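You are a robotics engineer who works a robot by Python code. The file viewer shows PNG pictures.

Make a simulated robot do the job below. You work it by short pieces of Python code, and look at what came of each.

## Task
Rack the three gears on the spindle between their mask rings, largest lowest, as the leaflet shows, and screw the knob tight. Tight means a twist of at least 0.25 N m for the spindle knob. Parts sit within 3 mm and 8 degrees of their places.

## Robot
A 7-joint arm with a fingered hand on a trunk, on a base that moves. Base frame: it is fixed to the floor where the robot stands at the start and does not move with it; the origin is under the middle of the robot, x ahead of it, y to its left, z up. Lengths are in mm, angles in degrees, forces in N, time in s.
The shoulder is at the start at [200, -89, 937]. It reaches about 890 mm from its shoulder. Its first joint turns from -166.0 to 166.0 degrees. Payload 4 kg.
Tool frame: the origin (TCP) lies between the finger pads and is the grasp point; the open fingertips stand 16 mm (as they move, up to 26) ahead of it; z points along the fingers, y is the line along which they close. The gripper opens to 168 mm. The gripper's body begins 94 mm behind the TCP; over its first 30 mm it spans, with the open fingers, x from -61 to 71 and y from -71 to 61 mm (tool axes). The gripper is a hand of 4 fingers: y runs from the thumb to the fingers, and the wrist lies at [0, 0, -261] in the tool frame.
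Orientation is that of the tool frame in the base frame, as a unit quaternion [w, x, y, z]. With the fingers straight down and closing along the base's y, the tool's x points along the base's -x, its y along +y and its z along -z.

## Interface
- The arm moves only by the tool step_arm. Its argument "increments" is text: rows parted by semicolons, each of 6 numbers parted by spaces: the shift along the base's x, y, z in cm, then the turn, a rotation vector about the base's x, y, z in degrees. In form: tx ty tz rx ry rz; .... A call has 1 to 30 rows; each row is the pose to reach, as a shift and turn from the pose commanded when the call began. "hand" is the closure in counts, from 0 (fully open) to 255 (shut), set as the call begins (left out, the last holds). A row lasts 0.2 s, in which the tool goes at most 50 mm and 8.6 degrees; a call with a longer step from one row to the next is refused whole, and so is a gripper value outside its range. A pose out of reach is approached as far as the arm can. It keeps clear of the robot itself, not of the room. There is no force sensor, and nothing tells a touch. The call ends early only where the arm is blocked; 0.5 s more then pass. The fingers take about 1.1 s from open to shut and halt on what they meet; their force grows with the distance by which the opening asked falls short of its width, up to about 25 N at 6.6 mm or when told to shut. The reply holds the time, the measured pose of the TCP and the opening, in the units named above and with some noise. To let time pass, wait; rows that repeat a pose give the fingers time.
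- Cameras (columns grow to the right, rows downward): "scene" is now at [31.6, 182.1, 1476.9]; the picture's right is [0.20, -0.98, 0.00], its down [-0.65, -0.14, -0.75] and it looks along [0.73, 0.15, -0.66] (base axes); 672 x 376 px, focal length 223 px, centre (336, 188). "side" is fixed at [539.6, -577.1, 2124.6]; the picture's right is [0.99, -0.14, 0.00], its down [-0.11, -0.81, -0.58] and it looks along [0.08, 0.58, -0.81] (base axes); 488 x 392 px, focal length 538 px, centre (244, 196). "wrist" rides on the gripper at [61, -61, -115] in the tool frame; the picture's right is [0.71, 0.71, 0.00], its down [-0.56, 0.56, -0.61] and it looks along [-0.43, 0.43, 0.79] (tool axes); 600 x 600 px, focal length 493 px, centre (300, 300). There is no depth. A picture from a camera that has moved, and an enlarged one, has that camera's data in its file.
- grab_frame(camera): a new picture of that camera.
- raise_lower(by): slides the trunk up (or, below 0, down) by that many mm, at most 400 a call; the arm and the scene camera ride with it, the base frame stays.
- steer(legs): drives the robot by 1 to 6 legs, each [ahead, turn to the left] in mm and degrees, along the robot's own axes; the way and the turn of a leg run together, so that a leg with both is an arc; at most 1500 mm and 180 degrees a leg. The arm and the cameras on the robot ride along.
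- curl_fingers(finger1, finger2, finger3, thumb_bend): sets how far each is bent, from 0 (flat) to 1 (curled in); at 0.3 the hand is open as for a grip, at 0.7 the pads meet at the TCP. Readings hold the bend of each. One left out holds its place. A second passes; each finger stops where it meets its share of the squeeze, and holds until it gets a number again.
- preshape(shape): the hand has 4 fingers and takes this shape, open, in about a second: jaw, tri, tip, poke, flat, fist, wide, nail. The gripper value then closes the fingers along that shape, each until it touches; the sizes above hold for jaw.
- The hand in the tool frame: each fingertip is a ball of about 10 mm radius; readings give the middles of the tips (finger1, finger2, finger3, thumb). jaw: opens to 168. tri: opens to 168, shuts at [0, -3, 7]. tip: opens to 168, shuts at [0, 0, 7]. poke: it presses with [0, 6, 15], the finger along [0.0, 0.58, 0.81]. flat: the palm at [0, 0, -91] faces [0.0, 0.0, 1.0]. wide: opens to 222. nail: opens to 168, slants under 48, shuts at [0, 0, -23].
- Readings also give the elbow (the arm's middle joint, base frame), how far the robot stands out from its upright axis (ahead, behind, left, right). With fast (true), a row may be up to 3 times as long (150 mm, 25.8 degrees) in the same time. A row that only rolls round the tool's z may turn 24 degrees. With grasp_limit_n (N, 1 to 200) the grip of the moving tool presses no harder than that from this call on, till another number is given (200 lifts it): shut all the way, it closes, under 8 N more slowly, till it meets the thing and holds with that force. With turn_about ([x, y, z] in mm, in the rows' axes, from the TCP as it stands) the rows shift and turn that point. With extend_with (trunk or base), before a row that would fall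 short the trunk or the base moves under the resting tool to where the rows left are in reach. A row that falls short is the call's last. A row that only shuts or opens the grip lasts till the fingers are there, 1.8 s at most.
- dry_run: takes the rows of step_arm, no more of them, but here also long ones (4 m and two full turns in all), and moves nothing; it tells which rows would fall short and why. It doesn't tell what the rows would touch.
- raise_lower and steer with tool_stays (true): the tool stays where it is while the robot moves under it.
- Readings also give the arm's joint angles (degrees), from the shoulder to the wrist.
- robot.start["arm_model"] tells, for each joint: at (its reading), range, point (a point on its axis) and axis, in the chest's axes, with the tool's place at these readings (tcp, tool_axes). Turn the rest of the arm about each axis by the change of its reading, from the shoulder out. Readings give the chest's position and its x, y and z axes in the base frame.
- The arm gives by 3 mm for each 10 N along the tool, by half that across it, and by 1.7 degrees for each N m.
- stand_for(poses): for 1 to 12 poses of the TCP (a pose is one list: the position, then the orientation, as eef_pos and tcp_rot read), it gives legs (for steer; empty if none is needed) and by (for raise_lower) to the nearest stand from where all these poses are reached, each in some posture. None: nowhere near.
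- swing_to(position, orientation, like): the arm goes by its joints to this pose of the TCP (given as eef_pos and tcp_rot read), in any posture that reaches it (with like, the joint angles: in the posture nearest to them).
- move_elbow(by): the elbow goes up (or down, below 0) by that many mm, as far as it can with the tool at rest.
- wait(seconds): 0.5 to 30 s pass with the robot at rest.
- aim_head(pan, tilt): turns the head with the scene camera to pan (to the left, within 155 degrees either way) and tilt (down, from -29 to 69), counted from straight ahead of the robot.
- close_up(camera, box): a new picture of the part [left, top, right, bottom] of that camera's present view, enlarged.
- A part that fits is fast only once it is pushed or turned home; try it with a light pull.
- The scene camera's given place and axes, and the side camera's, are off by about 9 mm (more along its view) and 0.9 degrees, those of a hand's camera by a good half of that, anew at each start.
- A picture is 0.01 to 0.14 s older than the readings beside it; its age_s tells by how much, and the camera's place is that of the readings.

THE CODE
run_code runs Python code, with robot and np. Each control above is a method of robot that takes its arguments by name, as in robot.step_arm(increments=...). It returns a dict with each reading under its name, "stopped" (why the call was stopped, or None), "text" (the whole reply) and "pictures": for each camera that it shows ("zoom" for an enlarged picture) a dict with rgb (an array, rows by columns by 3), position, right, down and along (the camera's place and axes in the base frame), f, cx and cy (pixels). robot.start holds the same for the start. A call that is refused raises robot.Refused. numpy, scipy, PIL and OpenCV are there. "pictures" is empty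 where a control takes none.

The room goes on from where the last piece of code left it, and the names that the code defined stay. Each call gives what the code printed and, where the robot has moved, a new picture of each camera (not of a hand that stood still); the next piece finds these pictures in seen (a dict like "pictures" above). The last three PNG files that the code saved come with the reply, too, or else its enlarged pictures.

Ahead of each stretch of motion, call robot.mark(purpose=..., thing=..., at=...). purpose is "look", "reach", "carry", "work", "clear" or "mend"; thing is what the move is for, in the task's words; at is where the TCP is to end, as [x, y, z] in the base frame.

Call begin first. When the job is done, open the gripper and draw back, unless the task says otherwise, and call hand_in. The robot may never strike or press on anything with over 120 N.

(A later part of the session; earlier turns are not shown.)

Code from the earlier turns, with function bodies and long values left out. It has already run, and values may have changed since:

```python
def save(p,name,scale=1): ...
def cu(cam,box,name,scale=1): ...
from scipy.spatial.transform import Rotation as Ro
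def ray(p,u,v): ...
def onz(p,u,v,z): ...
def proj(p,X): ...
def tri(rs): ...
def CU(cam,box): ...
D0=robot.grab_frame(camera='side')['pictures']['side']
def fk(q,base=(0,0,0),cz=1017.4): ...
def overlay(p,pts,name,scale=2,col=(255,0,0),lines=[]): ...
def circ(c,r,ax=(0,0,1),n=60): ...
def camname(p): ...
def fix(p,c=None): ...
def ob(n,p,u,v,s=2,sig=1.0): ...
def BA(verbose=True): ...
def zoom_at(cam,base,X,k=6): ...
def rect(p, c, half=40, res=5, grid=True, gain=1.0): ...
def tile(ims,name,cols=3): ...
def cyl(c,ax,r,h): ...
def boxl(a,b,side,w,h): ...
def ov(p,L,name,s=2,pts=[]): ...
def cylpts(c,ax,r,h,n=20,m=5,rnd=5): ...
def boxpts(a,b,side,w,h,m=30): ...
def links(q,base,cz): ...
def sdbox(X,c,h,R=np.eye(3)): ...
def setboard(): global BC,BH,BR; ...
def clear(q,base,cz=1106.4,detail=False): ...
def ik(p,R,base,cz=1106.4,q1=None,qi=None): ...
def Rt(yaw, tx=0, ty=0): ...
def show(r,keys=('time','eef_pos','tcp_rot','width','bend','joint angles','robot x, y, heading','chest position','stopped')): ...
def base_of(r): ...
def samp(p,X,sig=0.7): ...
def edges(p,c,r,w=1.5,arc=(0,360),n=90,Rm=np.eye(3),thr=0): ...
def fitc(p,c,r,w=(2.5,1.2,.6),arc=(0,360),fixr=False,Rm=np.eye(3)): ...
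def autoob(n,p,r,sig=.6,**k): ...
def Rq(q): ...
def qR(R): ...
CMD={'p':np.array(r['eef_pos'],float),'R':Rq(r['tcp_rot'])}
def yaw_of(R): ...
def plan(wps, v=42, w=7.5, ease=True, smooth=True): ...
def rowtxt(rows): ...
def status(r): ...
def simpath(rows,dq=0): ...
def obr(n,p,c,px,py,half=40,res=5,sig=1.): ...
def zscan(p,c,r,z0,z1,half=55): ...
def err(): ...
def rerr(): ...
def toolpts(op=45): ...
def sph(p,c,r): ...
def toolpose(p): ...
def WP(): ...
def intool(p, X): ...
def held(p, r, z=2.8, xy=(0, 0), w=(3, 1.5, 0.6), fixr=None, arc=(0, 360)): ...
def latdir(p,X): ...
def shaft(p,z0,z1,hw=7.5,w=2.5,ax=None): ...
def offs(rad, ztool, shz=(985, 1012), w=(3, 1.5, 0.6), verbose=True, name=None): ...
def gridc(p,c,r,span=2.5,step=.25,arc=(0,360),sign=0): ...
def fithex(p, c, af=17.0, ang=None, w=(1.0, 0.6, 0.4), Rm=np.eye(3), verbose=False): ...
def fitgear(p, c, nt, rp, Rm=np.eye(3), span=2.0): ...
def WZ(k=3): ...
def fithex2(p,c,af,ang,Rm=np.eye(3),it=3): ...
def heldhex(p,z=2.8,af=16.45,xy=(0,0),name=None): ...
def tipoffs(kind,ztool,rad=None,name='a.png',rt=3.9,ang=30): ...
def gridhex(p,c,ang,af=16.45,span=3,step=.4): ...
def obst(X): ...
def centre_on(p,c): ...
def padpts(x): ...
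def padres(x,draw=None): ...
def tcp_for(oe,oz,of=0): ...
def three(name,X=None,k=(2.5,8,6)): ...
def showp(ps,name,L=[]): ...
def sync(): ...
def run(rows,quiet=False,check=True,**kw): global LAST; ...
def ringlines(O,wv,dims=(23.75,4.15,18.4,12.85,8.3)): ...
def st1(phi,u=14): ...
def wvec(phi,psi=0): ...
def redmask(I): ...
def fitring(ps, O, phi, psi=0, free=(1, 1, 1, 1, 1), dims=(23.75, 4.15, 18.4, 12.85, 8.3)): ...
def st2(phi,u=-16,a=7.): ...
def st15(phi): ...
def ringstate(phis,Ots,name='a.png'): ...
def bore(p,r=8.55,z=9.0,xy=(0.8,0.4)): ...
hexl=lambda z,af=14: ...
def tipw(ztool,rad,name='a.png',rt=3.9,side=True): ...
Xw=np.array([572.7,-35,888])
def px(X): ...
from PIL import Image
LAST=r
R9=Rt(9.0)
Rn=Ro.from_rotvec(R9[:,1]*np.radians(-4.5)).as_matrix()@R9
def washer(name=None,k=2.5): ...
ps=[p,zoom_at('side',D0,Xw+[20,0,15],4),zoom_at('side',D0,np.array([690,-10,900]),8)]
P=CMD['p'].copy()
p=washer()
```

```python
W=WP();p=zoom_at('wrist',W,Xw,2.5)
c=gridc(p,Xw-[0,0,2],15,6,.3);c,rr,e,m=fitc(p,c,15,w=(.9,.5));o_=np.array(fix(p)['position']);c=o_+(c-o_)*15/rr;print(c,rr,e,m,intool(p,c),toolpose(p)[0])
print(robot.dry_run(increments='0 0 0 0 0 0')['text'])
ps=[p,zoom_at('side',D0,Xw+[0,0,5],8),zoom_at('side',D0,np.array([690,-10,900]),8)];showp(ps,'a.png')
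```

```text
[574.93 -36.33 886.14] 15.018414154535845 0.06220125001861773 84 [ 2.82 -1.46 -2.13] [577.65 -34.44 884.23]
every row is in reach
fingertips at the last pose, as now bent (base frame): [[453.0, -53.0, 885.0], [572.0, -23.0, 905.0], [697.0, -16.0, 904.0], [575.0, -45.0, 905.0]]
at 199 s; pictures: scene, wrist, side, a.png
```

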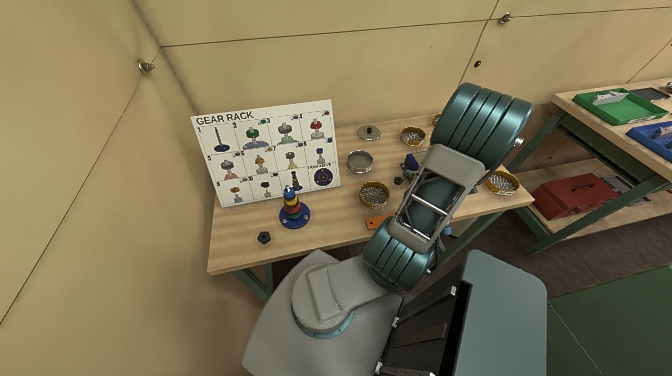

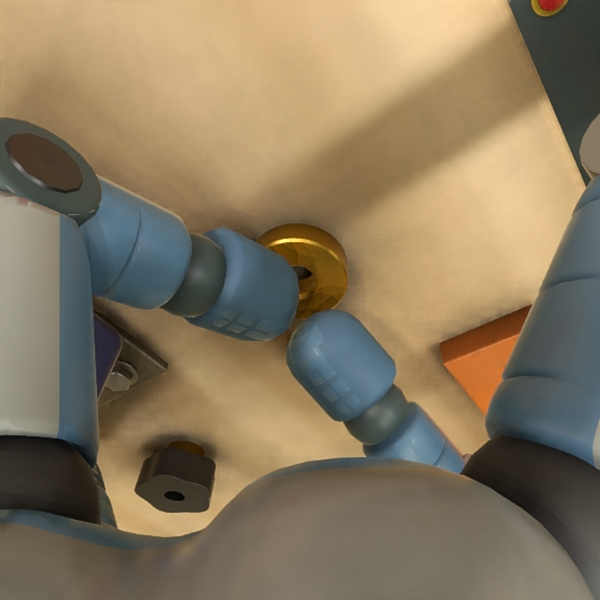

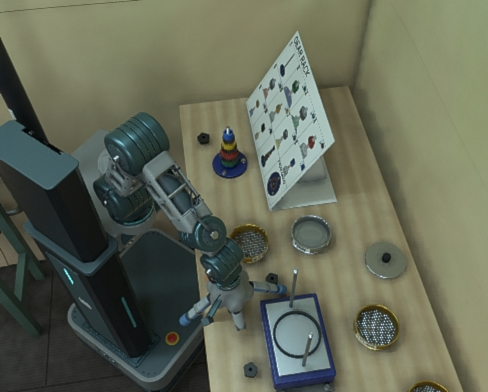

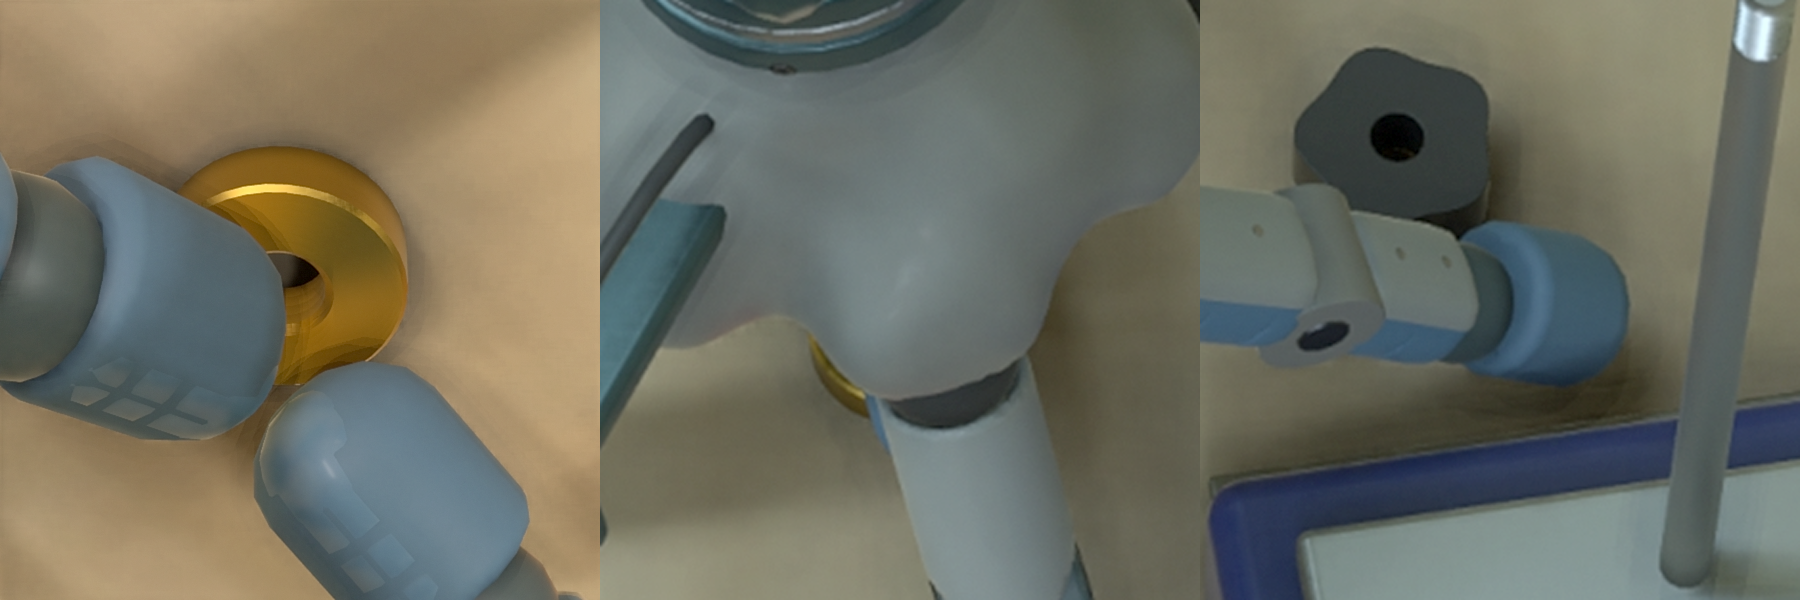

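```python
def wz():
    W=WP();T,R=toolpose(W);X=np.array([574.5,-35.8,885.8]);p=zoom_at('wrist',W,X,3)
    c=gridc(p,X,15,4,.3);c,rr,e,m=fitc(p,c,15,w=(.9,.5));o_=np.array(fix(p)['position']);c=o_+(c-o_)*15/rr
    c2,r2,e2,m2=fitc(p,c+[0,0,.9],6.42,w=(.5,.35))
    print('outer',intool(p,c),round(e,2),'chamfer',intool(p,c2),round(r2,2),round(e2,2));return p
robot.mark(purpose='mend',thing='washer',at=[575,-35,864])
Rn=Ro.from_rotvec(R9[:,1]*np.radians(-5.3)).as_matrix()@R9
P=np.array([575.3,-34.8,0])
r=run([(P+[0,0,z],Rn) for z in (882,879,873,868)],hand=191)
p=wz()
r=run([(P+[0,0,z],Rn) for z in (865.5,863.8)])
p=wz()
```

```text
t 199.8 pos [573.9, -36.1, 868.7] err [-1.4 -1.3  0.7] roterr [ 0.03  0.13 -0.04] w 42.2 bend [0.05, 0.66, 0.05, 0.45] q [129.8, -31.0, 18.6, 125.2, -5.6, 33.7, -147.7] cz 1100.3 
 tips [[123.7, -0.3, -12.7], [0.0, 30.6, -23.1], [-123.9, 0.7, -12.0], [-0.2, -30.8, -22.7]] [(-0.9, (6, 'shaker')), (59.3, (6, 'rod')), (104.0, (4, 'rod'))]
outer [  0.58  -0.59 -17.2 ] 0.06 chamfer [  0.66  -0.79 -18.12] 6.32 0.03
t 200.4 pos [575.8, -36.2, 867.7] err [ 0.5 -1.4  3.9] roterr [-0.18 -0.   -0.17] w 41.9 bend [0.05, 0.66, 0.05, 0.45] q [129.7, -31.1, 18.7, 125.4, -5.3, 33.1, -147.7] cz 1100.5 
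 tips [[123.7, -0.3, -12.7], [-0.2, 30.4, -22.6], [-123.9, 0.7, -12.0], [0.0, -29.8, -23.3]] [(-0.9, (6, 'shaker')), (59.9, (6, 'rod')), (105.0, (4, 'rod'))]
outer [  0.45  -0.22 -17.74] 0.05 chamfer [  0.54  -0.39 -18.66] 6.34 0.03
at 200 s; pictures: scene, wrist, side, 586_zoom.png, 590_zoom.png
```

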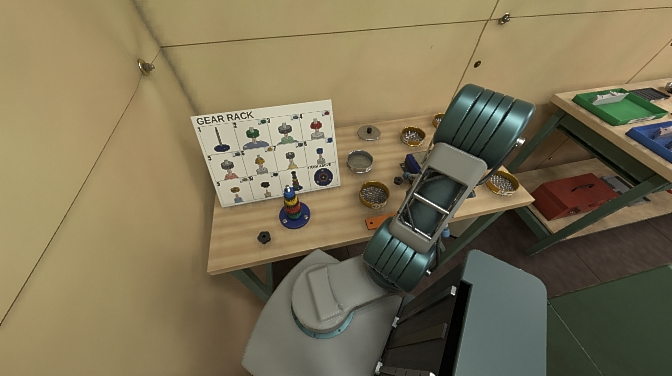

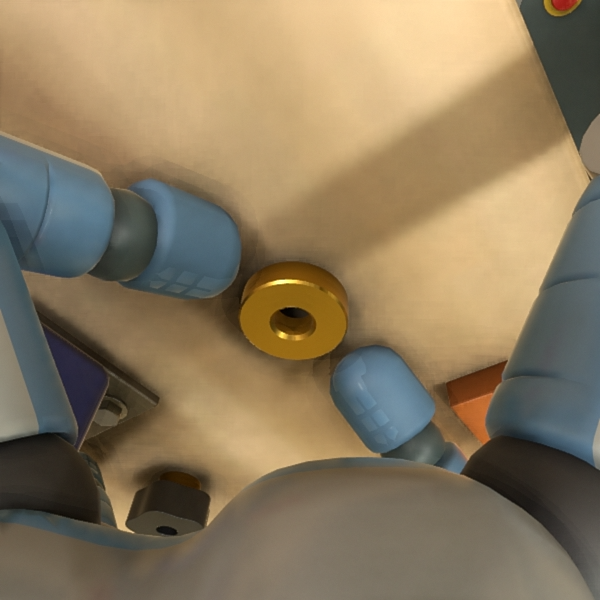

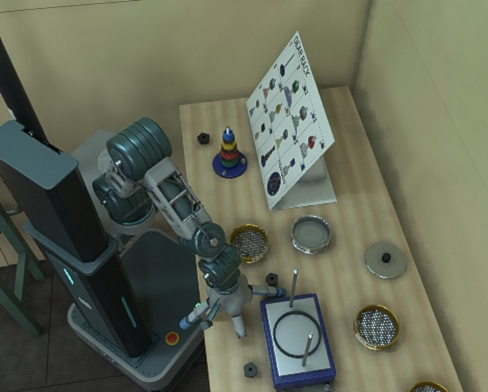

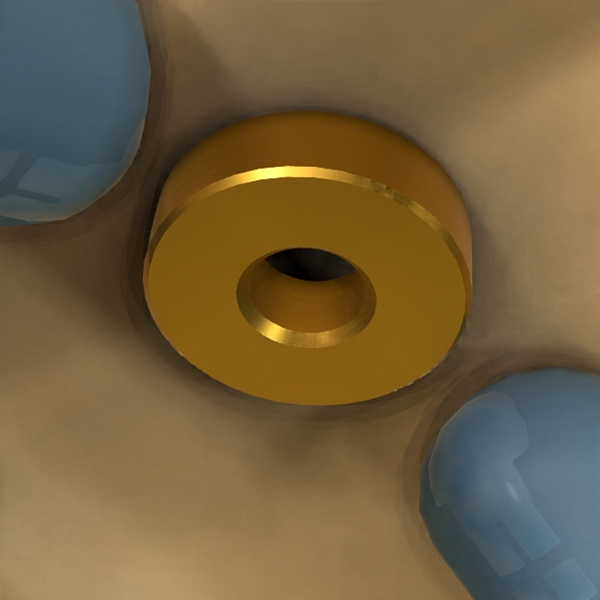

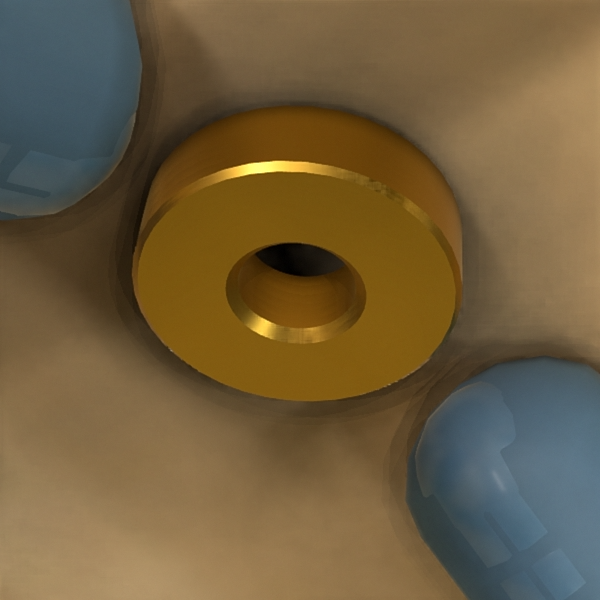

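```python
r=run([(CMD['p'],Rn)],hand=255,grasp_limit_n=18)
p=wz()
print(robot.dry_run(increments='0 0 0 0 0 0')['text'])
ps=[p,zoom_at('side',D0,Xw+[0,0,5],8),zoom_at('side',D0,np.array([690,-10,900]),8)];showp(ps,'a.png')
```

```text
t 201.1 pos [574.0, -35.9, 865.9] err [-1.3 -1.1  2.1] roterr [ 0.04  0.13 -0.16] w 28.5 bend [0.05, 0.71, 0.05, 0.47] q [129.7, -31.0, 19.0, 125.3, -5.4, 33.1, -147.7] cz 1100.2 
 tips [[123.7, -0.3, -12.7], [0.1, 22.4, -23.9], [-123.9, 0.7, -12.0], [0.4, -21.5, -23.7]] [(-1.1, (6, 'shaker')), (59.8, (6, 'rod')), (104.6, (4, 'rod'))]
outer [  0.8   -0.69 -19.47] 0.07 chamfer [  0.9   -0.91 -20.38] 6.33 0.03
every row is in reach
fingertips at the last pose, as now bent (base frame): [[452.0, -54.0, 864.0], [569.0, -12.0, 888.0], [696.0, -16.0, 887.0], [576.0, -57.0, 888.0]]
at 201 s; pictures: scene, wrist, side, a.png
```

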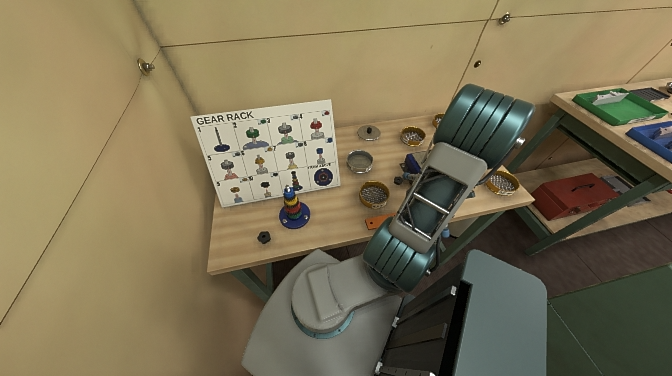

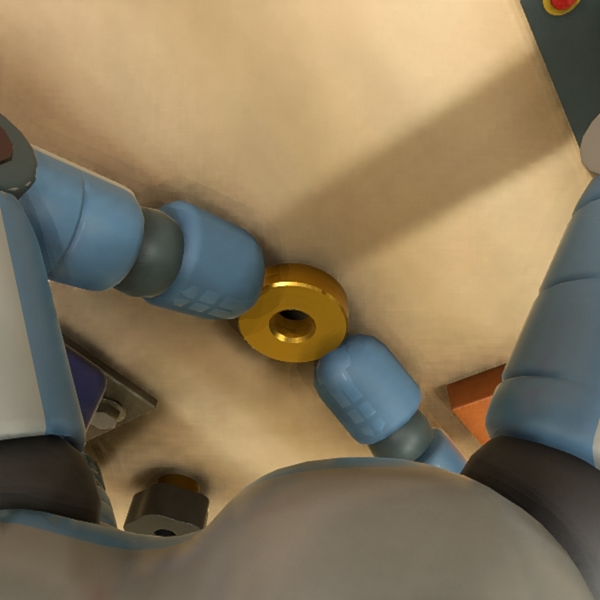

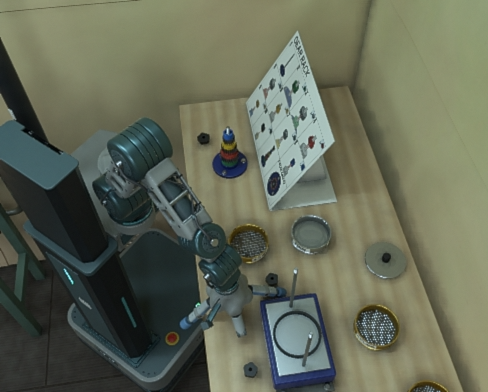

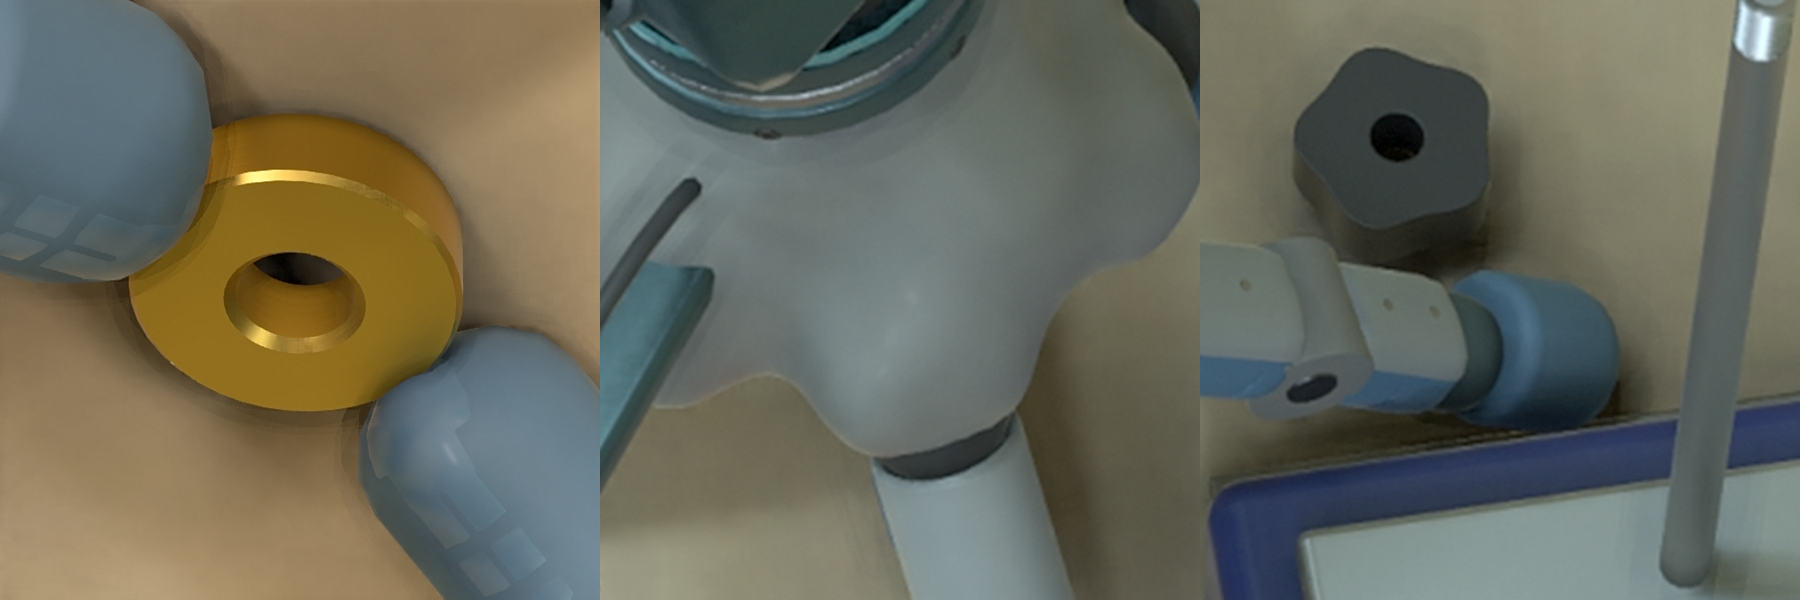

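```python
P=CMD['p'].copy();P[2]=0
r=run([(P+[0,0,z],Rn) for z in (866,868.5,871)])
p=wz()
print(robot.dry_run(increments='0 0 0 0 0 0')['text'])
```

```text
t 202.2 pos [575.9, -34.6, 871.0] err [0.6 0.2 0. ] roterr [ 0.18 -0.32 -0.04] w 23.3 bend [0.19, 0.73, 0.13, 0.5] q [129.9, -30.9, 18.1, 125.3, -6.0, 33.8, -147.7] cz 1100.2 
 tips [[108.8, 0.5, 0.6], [0.6, 20.6, -25.2], [-115.1, 0.7, -6.3], [-0.1, -18.4, -24.6]] [(-0.8, (6, 'shaker')), (59.6, (6, 'rod')), (105.9, (4, 'rod'))]
outer [  1.1   -0.86 -15.07] 0.05 chamfer [  1.21  -0.98 -15.99] 6.31 0.04
every row is in reach
fingertips at the last pose, as now bent (base frame): [[469.0, -51.0, 861.0], [570.0, -15.0, 896.0], [688.0, -18.0, 887.0], [576.0, -54.0, 896.0]]
at 202 s; pictures: scene, wrist, side, 603_zoom.png
```

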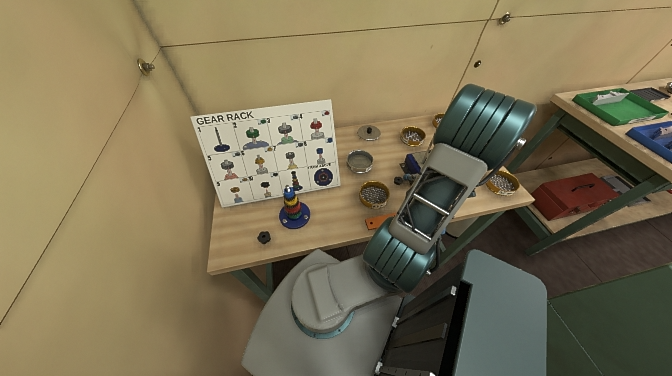

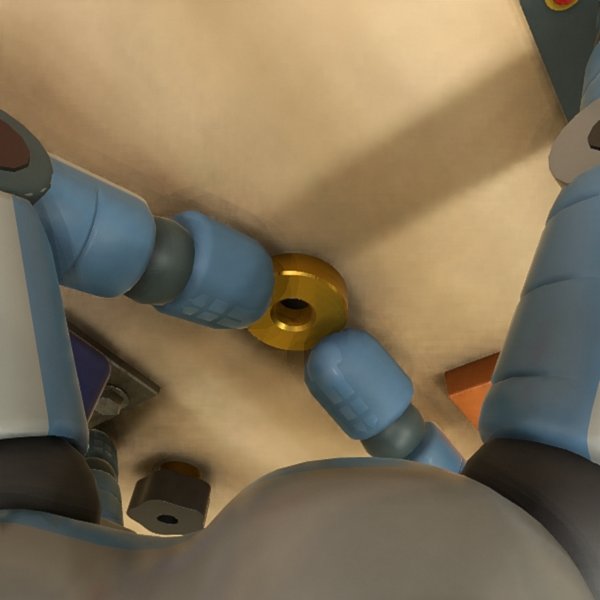

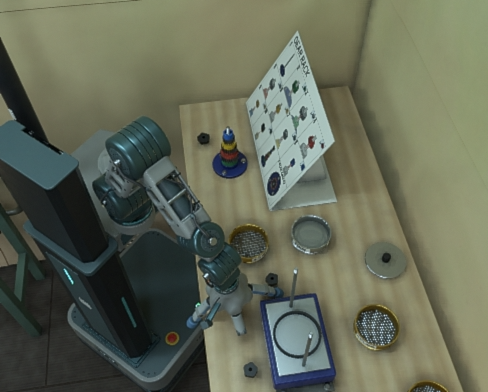

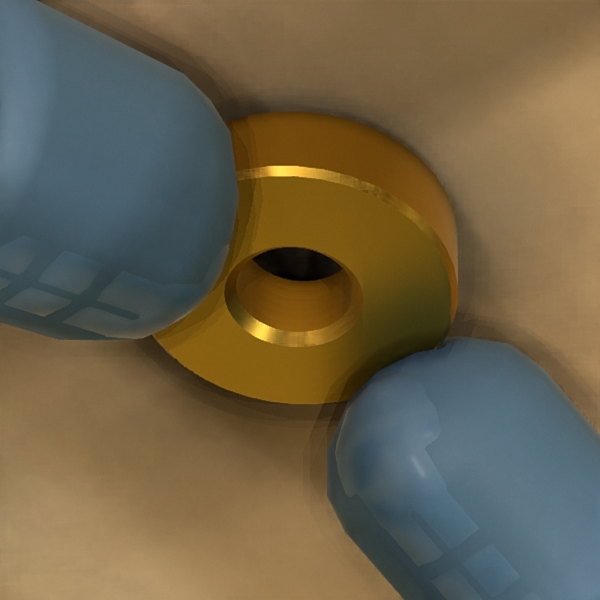

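```python
B_,cz=base_of(LAST);q=np.array(LAST['joint angles'])
seq=[((575,-35,957),Rt(9))]+[((574.5,-35.5,z),Rt(yw)) for z,yw in zip((955,950,944,936,928,920,912,897),(1,-7,-15,-23,-31,-39,-45,-45))]+[((501,-35.5,897),Rt(-45)),((501,-35.5,894),Rt(-45,-12))]
for p_,R_ in seq:
    q,e=ik(np.array(p_,float),R_,B_,cz,q1=130,qi=q);print(p_,np.round(q),round(e,1),clear(q,B_,cz,True)[:3])
print(robot.dry_run(increments=rowtxt([(np.array(p_,float),R_) for p_,R_ in seq]))['text'])
pa=zoom_at('side',D0,np.array([500,-35,879.5]),8);im=rect(pa,[500,-35,879.5],40,10,True);Image.fromarray(im).save('a.png')
```

```text
(575, -35, 957) [ 130.  -36.    8.  117.   -0.   55. -146.] 0.0 [(24.7, (6, 'shaker')), (57.1, (6, 'rod')), (113.5, (4, 'rod'))]
(574.5, -35.5, 955) [ 130.  -36.    9.  117.   -0.   54. -138.] 0.0 [(21.9, (6, 'shaker')), (51.5, (6, 'rod')), (112.4, (4, 'rod'))]
(574.5, -35.5, 950) [ 130.  -36.    9.  118.   -0.   53. -130.] 0.0 [(19.0, (6, 'shaker')), (46.4, (6, 'rod')), (109.4, (4, 'rod'))]
(574.5, -35.5, 944) [ 130.  -36.   10.  118.   -0.   52. -122.] 0.0 [(16.9, (6, 'shaker')), (45.1, (6, 'rod')), (106.1, (4, 'rod'))]
(574.5, -35.5, 936) [ 130.  -36.   11.  119.   -0.   50. -114.] 0.0 [(17.5, (6, 'shaker')), (46.4, (6, 'rod')), (102.2, (4, 'rod'))]
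(574.5, -35.5, 928) [ 130.  -36.   12.  119.   -0.   49. -106.] 0.0 [(15.8, (6, 'shaker')), (49.3, (6, 'rod')), (98.6, (4, 'rod'))]
(574.5, -35.5, 920) [130. -36.  13. 120.  -0.  47. -98.] 0.0 [(14.7, (6, 'shaker')), (55.4, (6, 'rod')), (95.0, (4, 'rod'))]
(574.5, -35.5, 912) [130. -36.  14. 120.  -0.  46. -92.] 0.0 [(13.1, (6, 'shaker')), (61.6, (6, 'rod')), (92.0, (4, 'rod'))]
(574.5, -35.5, 897) [130. -36.  16. 121.  -0.  43. -92.] 0.0 [(9.3, (6, 'shaker')), (61.6, (6, 'rod')), (87.9, (4, 'rod'))]
(501, -35.5, 897) [ 130.  -25.    8.  132.   -0.   40. -103.] 0.0 [(74.1, (6, 'shaker')), (134.3, (6, 'rod')), (156.0, (4, 'rod'))]
(501, -35.5, 894) [ 130.  -11.    6.  138.  -13.   32. -110.] 0.0 [(86.7, (6, 'shaker')), (145.0, (6, 'rod')), (208.1, (4, 'rod'))]
every row is in reach
fingertips at the last pose, as now bent (base frame): [[426.0, 41.0, 878.0], [509.0, -22.0, 921.0], [579.0, -117.0, 916.0], [482.0, -49.0, 915.0]]
at 202 s; pictures: scene, wrist, side, a.png
```

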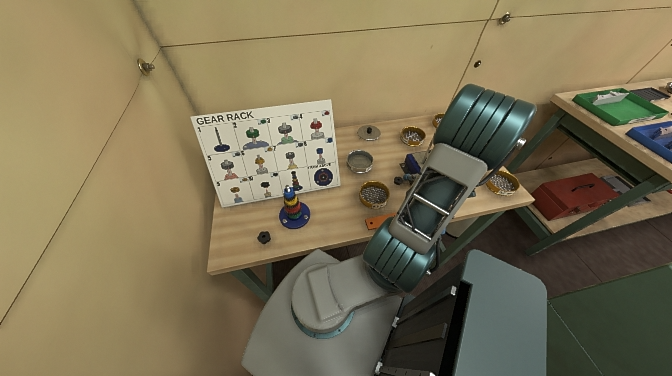

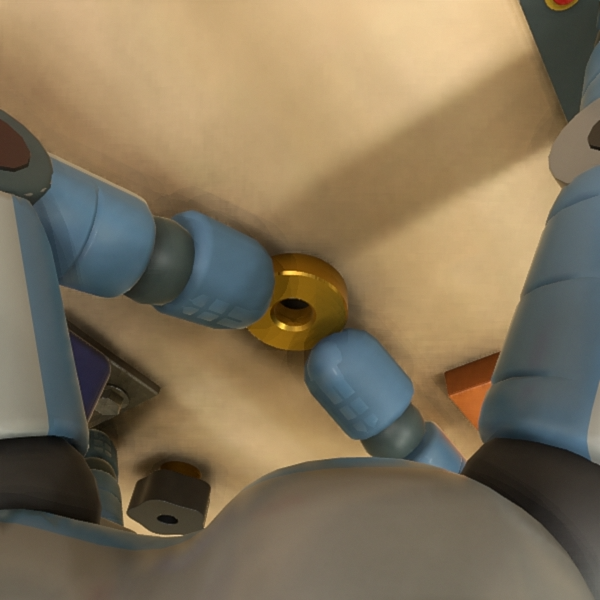

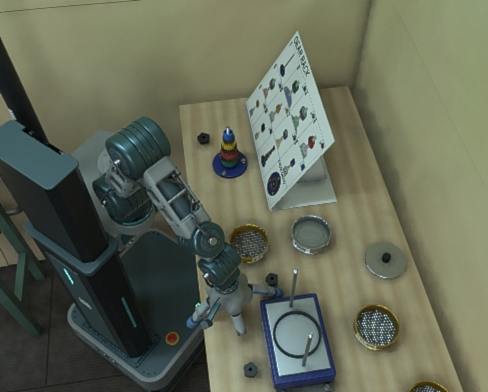

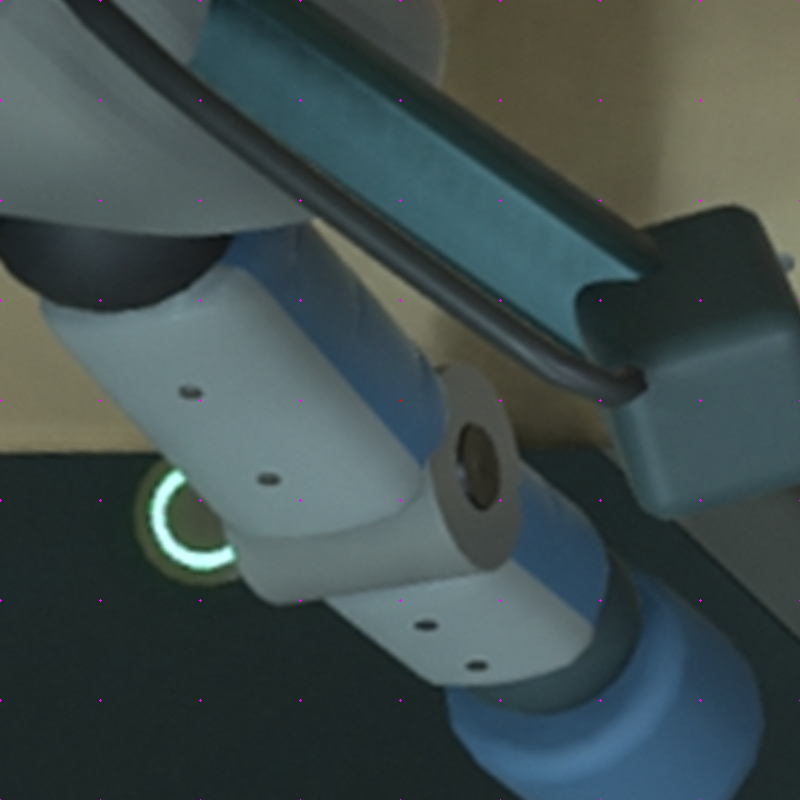

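```python
robot.mark(purpose='mend',thing='washer',at=[574.5,-35.5,897])
r=run([(CMD['p']+[0,0,2],Rn)]+plan([((575.3,-34.8,905),Rn),((574.5,-35,957),R9)],v=32)[0:],hand=185,quiet=True)
r=robot.preshape(shape='jaw');LAST=r
rows=[(np.array([574.3,-35.7,z]),Rt(yw)) for z,yw in zip((956,952,946,938,929,919,911),(2,-6,-14,-22,-30,-38,-45))]
r=run(rows,hand=178,grasp_limit_n=5)
p=wz()
```

```text
t 206.9 pos [575.2, -35.3, 911.4] err [0.9 0.4 0.4] roterr [ 0.04  0.11 -0.28] w 51.2 bend [0.59, 0.59, 0.57, 0.58] q [120.1, -22.0, 11.6, 123.7, 0.0, 44.8, -96.2] cz 1100.4 
 tips [[33.3, 0.4, 5.4], [0.3, 33.2, 6.4], [-38.0, -0.4, 6.4], [-0.1, -34.1, 6.5]] [(11.3, (6, 'shaker')), (60.2, (6, 'rod')), (88.4, (4, 'rod'))]
outer [ 2.17 -1.71 25.7 ] 0.04 chamfer [ 2.24 -1.8  24.8 ] 6.4 0.02
at 207 s; pictures: scene, wrist, side, 615_zoom.png
```

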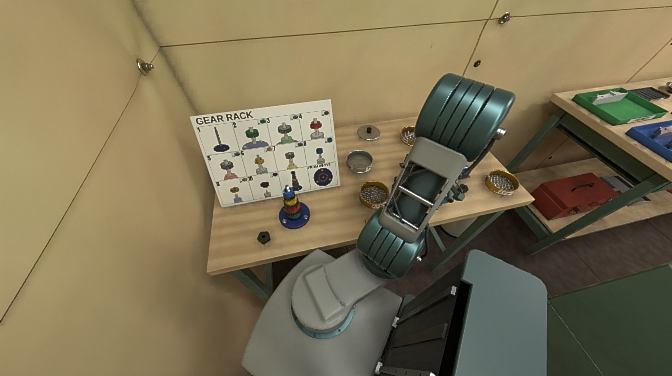

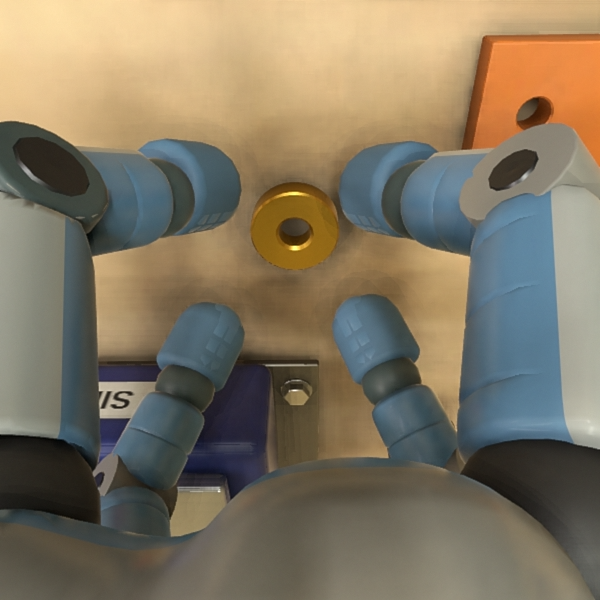

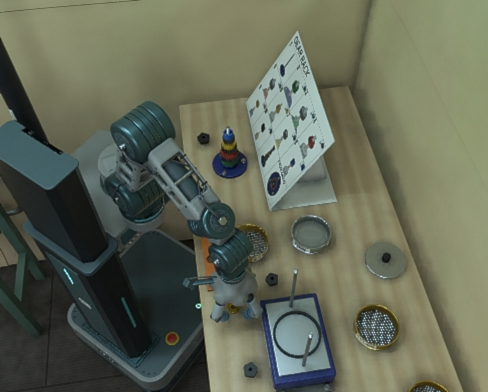

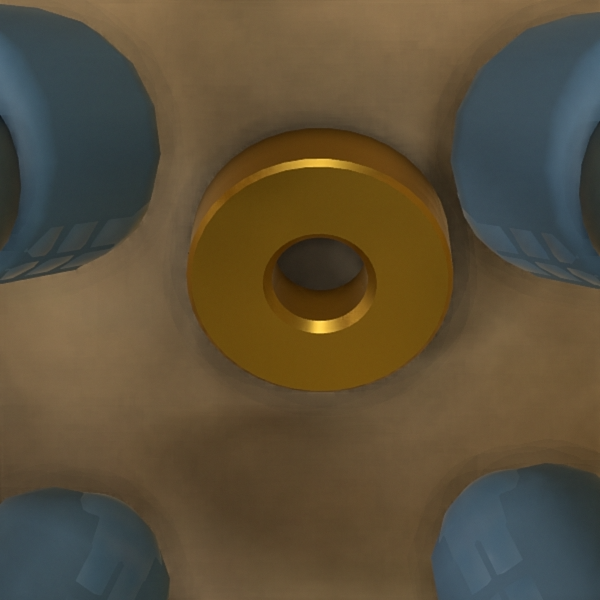

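```python
d=robot.dry_run(increments='0 0 0 0 0 0');tw=np.array(d['fingertips at the last pose, as now bent (base frame)'],float);print((tw-CMD['p'])@CMD['R'])
ps=[zoom_at('side',D0,np.array([610,-70,930]),6),zoom_at('side',D0,np.array([500,-35,879.5]),8)];showp(ps,'a.png')
im=rect(ps[1],[500,-35,879.5],40,10,True);Image.fromarray(im).save('b.png')
```

```text
[[ 33.23   0.28   6.  ]
 [ -0.    33.52   7.  ]
 [-38.18  -0.42   6.  ]
 [ -0.   -34.37   6.  ]]
at 207 s; pictures: scene, wrist, side, a.png, b.png
```

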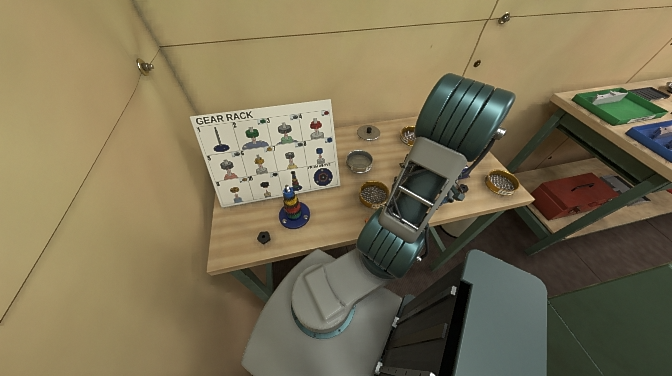

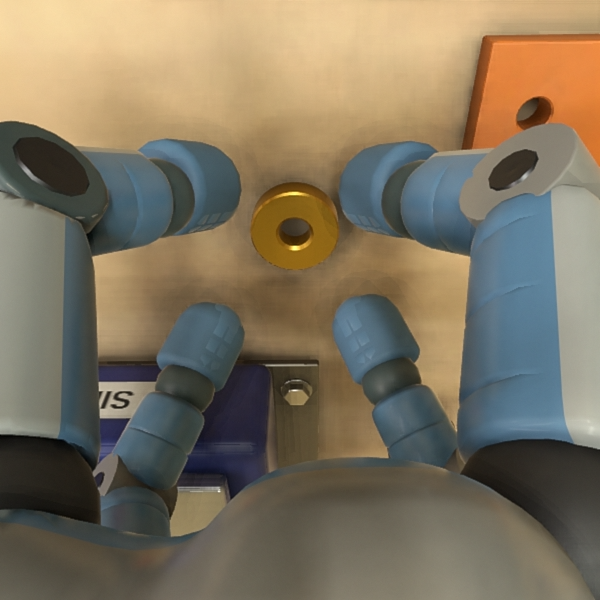

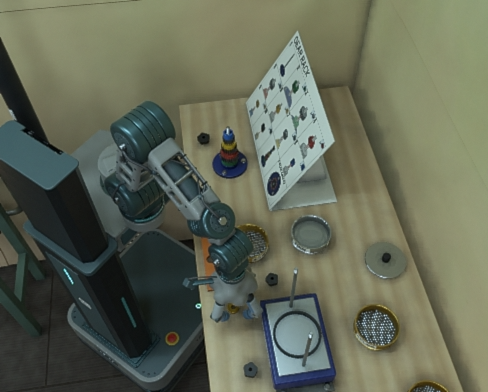

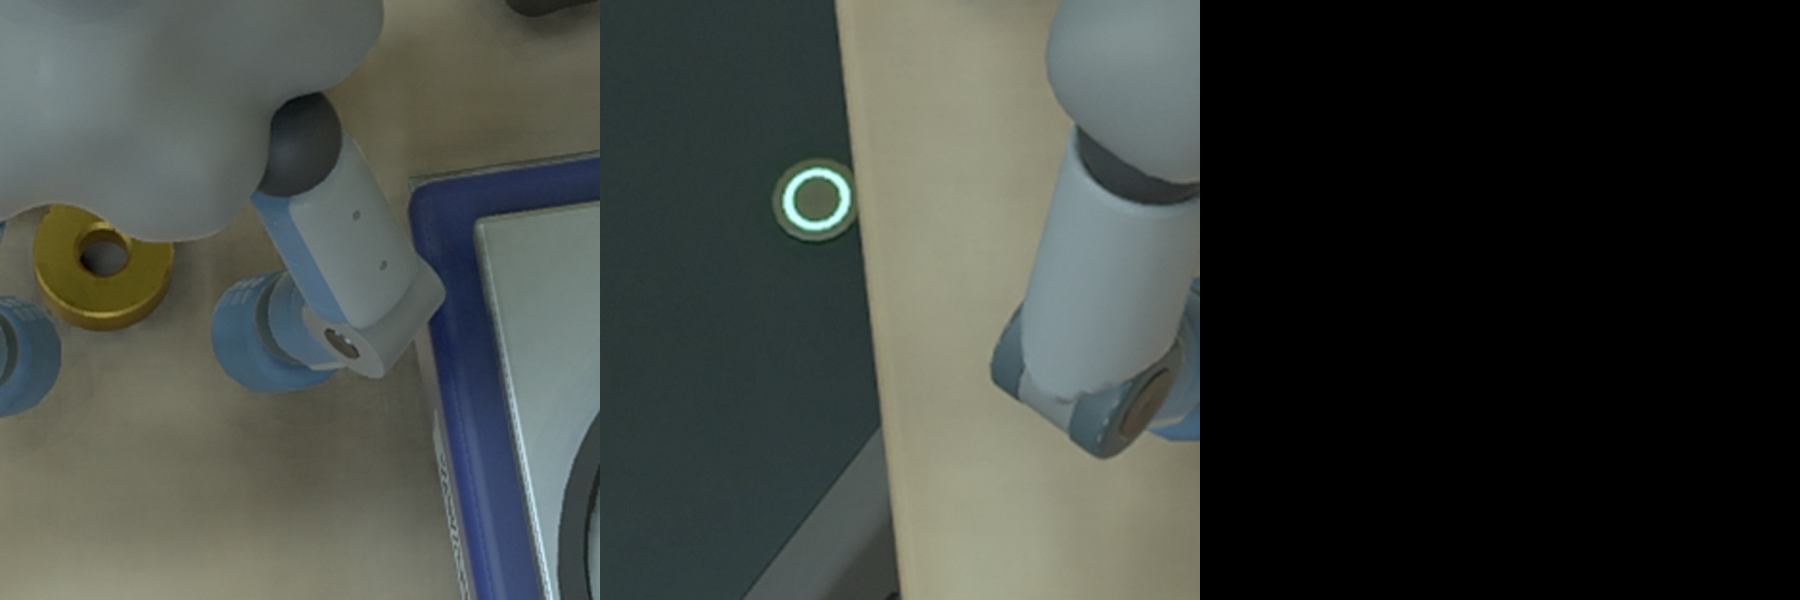

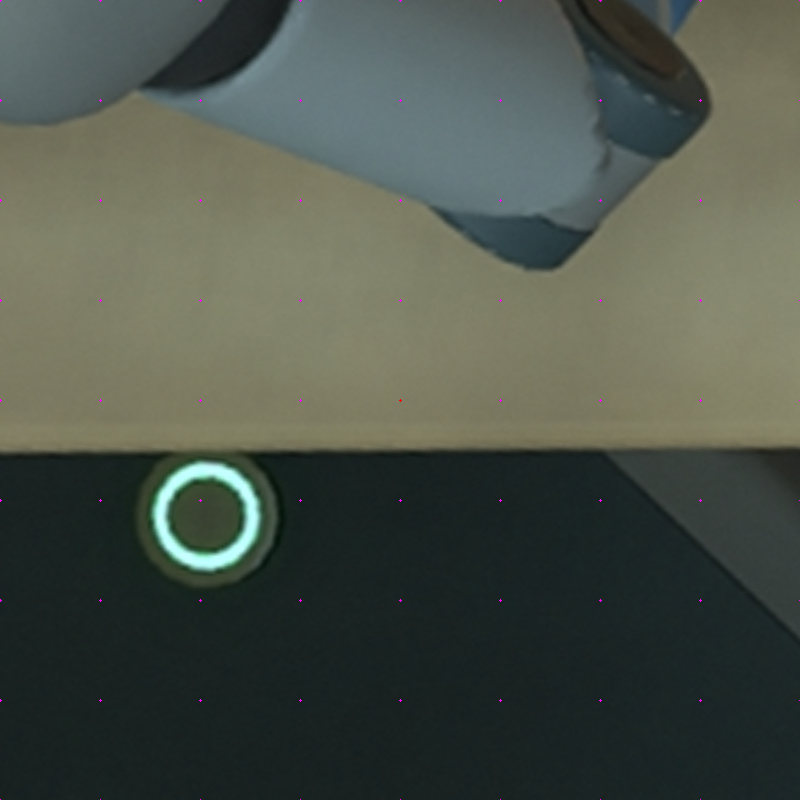

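```python
R52=Rt(-52);xy=np.array([574.3,-35.7])+(Rt(-45)@np.array([1.5,-0.9,0]))[:2];print(xy)
r=run([(np.array([*xy,910.5]),Rt(-49)),(np.array([*xy,907.5]),R52)],hand=192,grasp_limit_n=6)
p=wz()
ps=[zoom_at('side',D0,np.array([610,-70,930]),6),p];showp(ps,'a.png')
```

```text
[572.6  -35.28]
t 207.8 pos [571.6, -35.9, 906.6] err [-1.   -0.62 -0.9 ] roterr [ 0.1   0.21 -0.31] w 41.9 bend [0.61, 0.61, 0.61, 0.6] q [121.4, -23.5, 12.0, 124.0, 0.0, 44.2, -89.1] cz 1100.4 
 tips [[29.1, 0.0, 6.1], [0.0, 28.6, 6.4], [-29.7, -0.2, 5.9], [-0.8, -29.5, 6.6]] [(19.0, (6, 'shaker')), (66.1, (6, 'rod')), (90.0, (4, 'rod'))]
outer [-0.22  0.19 21.91] 0.04 chamfer [-0.12  0.07 21.01] 6.38 0.02
at 208 s; pictures: scene, wrist, side, a.png
```

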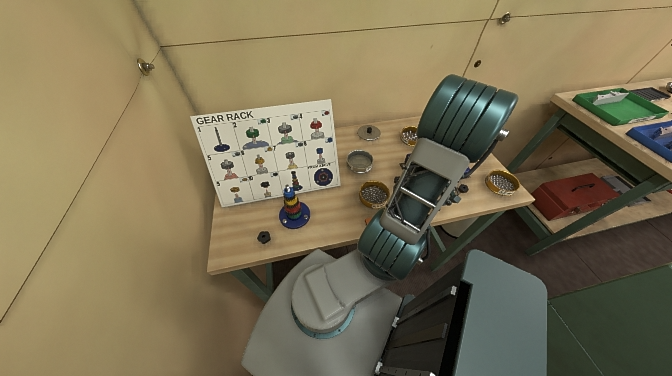

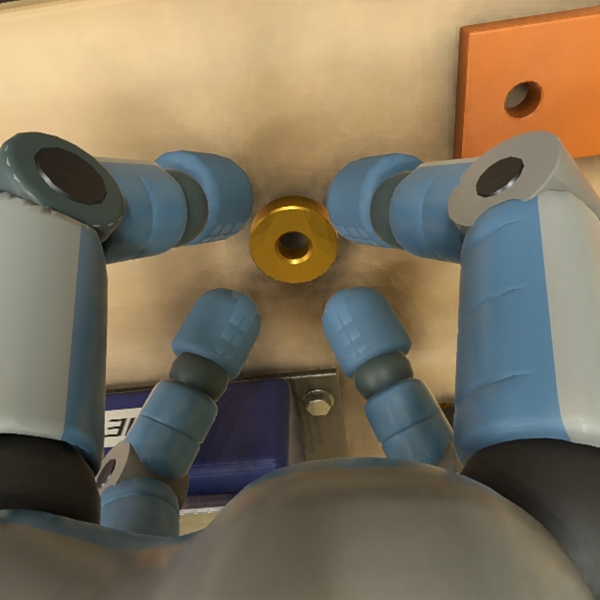

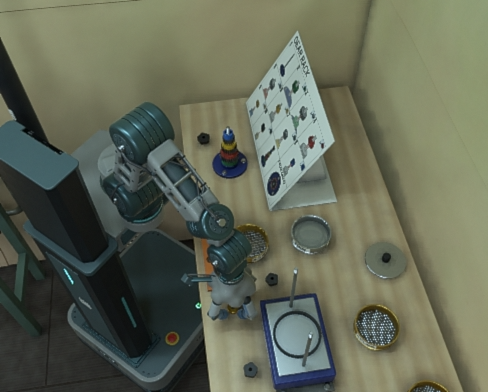

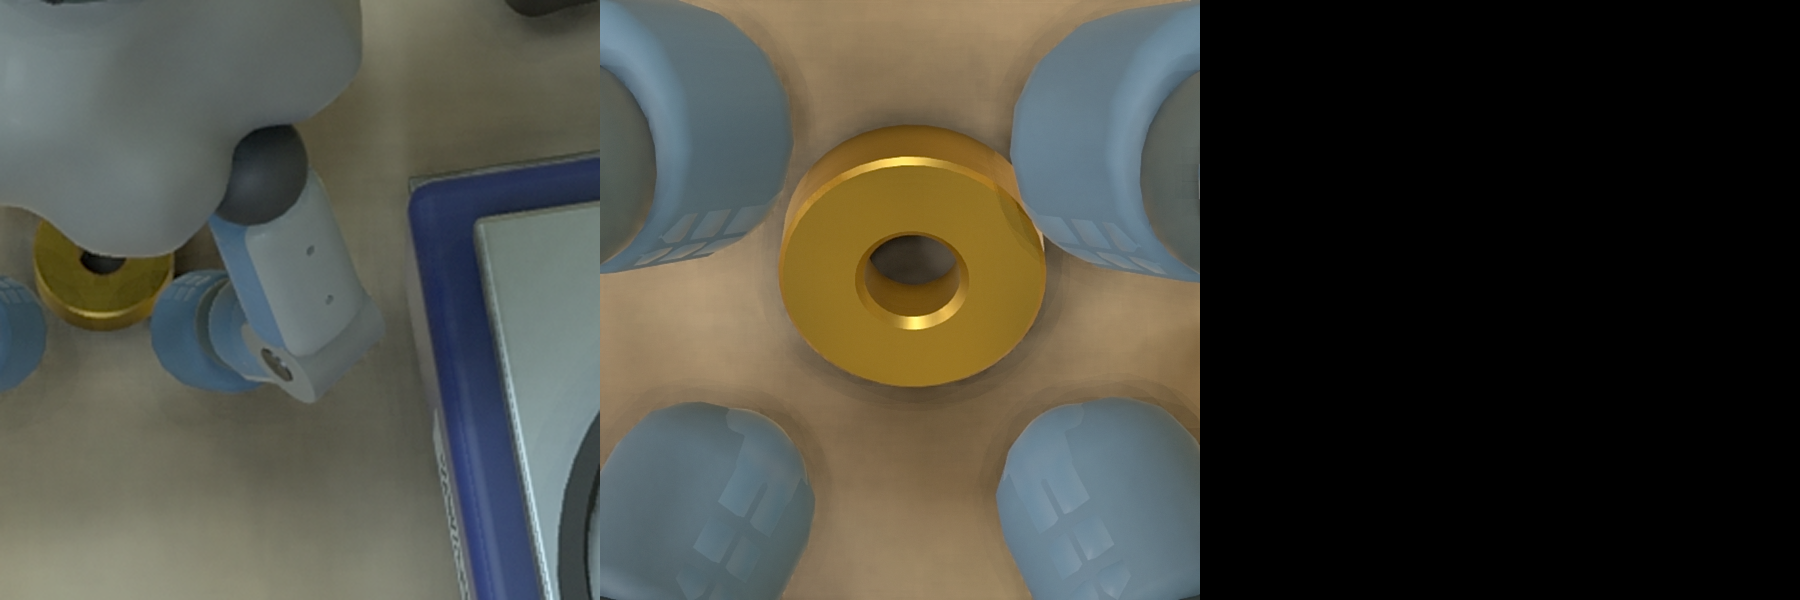

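```python
xy=CMD['p'][:2]+np.array([0.6,0.0])
r=run([(np.array([*xy,z]),R52) for z in (901,897.6)],quiet=True)
r=run([(CMD['p'],R52)],hand=255,grasp_limit_n=5)
def wheld(z=11.5,k=3.5,name=None):
    p=WZ(k);T,R=toolpose(p);c,rr,e=held(p,15,z=z,fixr=15);print('outer',c,rr,e,'world',T+R@c);return p
p=wheld()
robot.mark(purpose='mend',thing='washer',at=[500.5,-35.3,897.6])
R_45=Rt(-45)
rows=plan([(np.array([xy[0]-30,xy[1],897.6]),Rt(-49)),(np.array([xy[0]-71.5,xy[1],897.6]),R_45)],v=18)
r=run(rows)
p=wheld()
pa=zoom_at('side',D0,np.array([500,-35,885]),10);showp([p,pa],'a.png')
```

```text
t 209.6 pos [573.6, -35.2, 898.4] err [0.4  0.08 0.8 ] roterr [ 0.2   0.16 -0.21] w 21.6 bend [0.64, 0.64, 0.64, 0.65] q [121.2, -23.4, 13.3, 124.4, 0.0, 42.4, -89.1] cz 1100.3 
 tips [[21.4, 0.2, 6.8], [0.2, 21.8, 7.0], [-20.8, 0.3, 7.1], [0.1, -20.2, 7.2]] [(16.1, (6, 'shaker')), (64.9, (6, 'rod')), (86.8, (4, 'rod'))]
outer [-2.04  2.51 17.24] 14.37 0.12 world [576.06 -34.19 882.17]
t 211.0 pos [502.4, -34.5, 897.8] err [0.7  0.78 0.2 ] roterr [ 0.08 -0.41 -0.28] w 23.8 bend [0.64, 0.64, 0.64, 0.64] q [129.4, -24.1, 7.6, 132.3, -0.4, 40.0, -103.1] cz 1100.4 
 tips [[21.4, 0.2, 7.0], [0.2, 21.8, 7.0], [-20.8, 0.3, 7.1], [-0.3, -20.5, 5.4]] [(73.1, (6, 'shaker')), (132.9, (6, 'rod')), (155.5, (4, 'rod'))]
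outer [ 0.01  0.5  13.35] 14.79 0.07 world [503.24 -35.2  886.24]
at 211 s; pictures: scene, wrist, side, a.png
```

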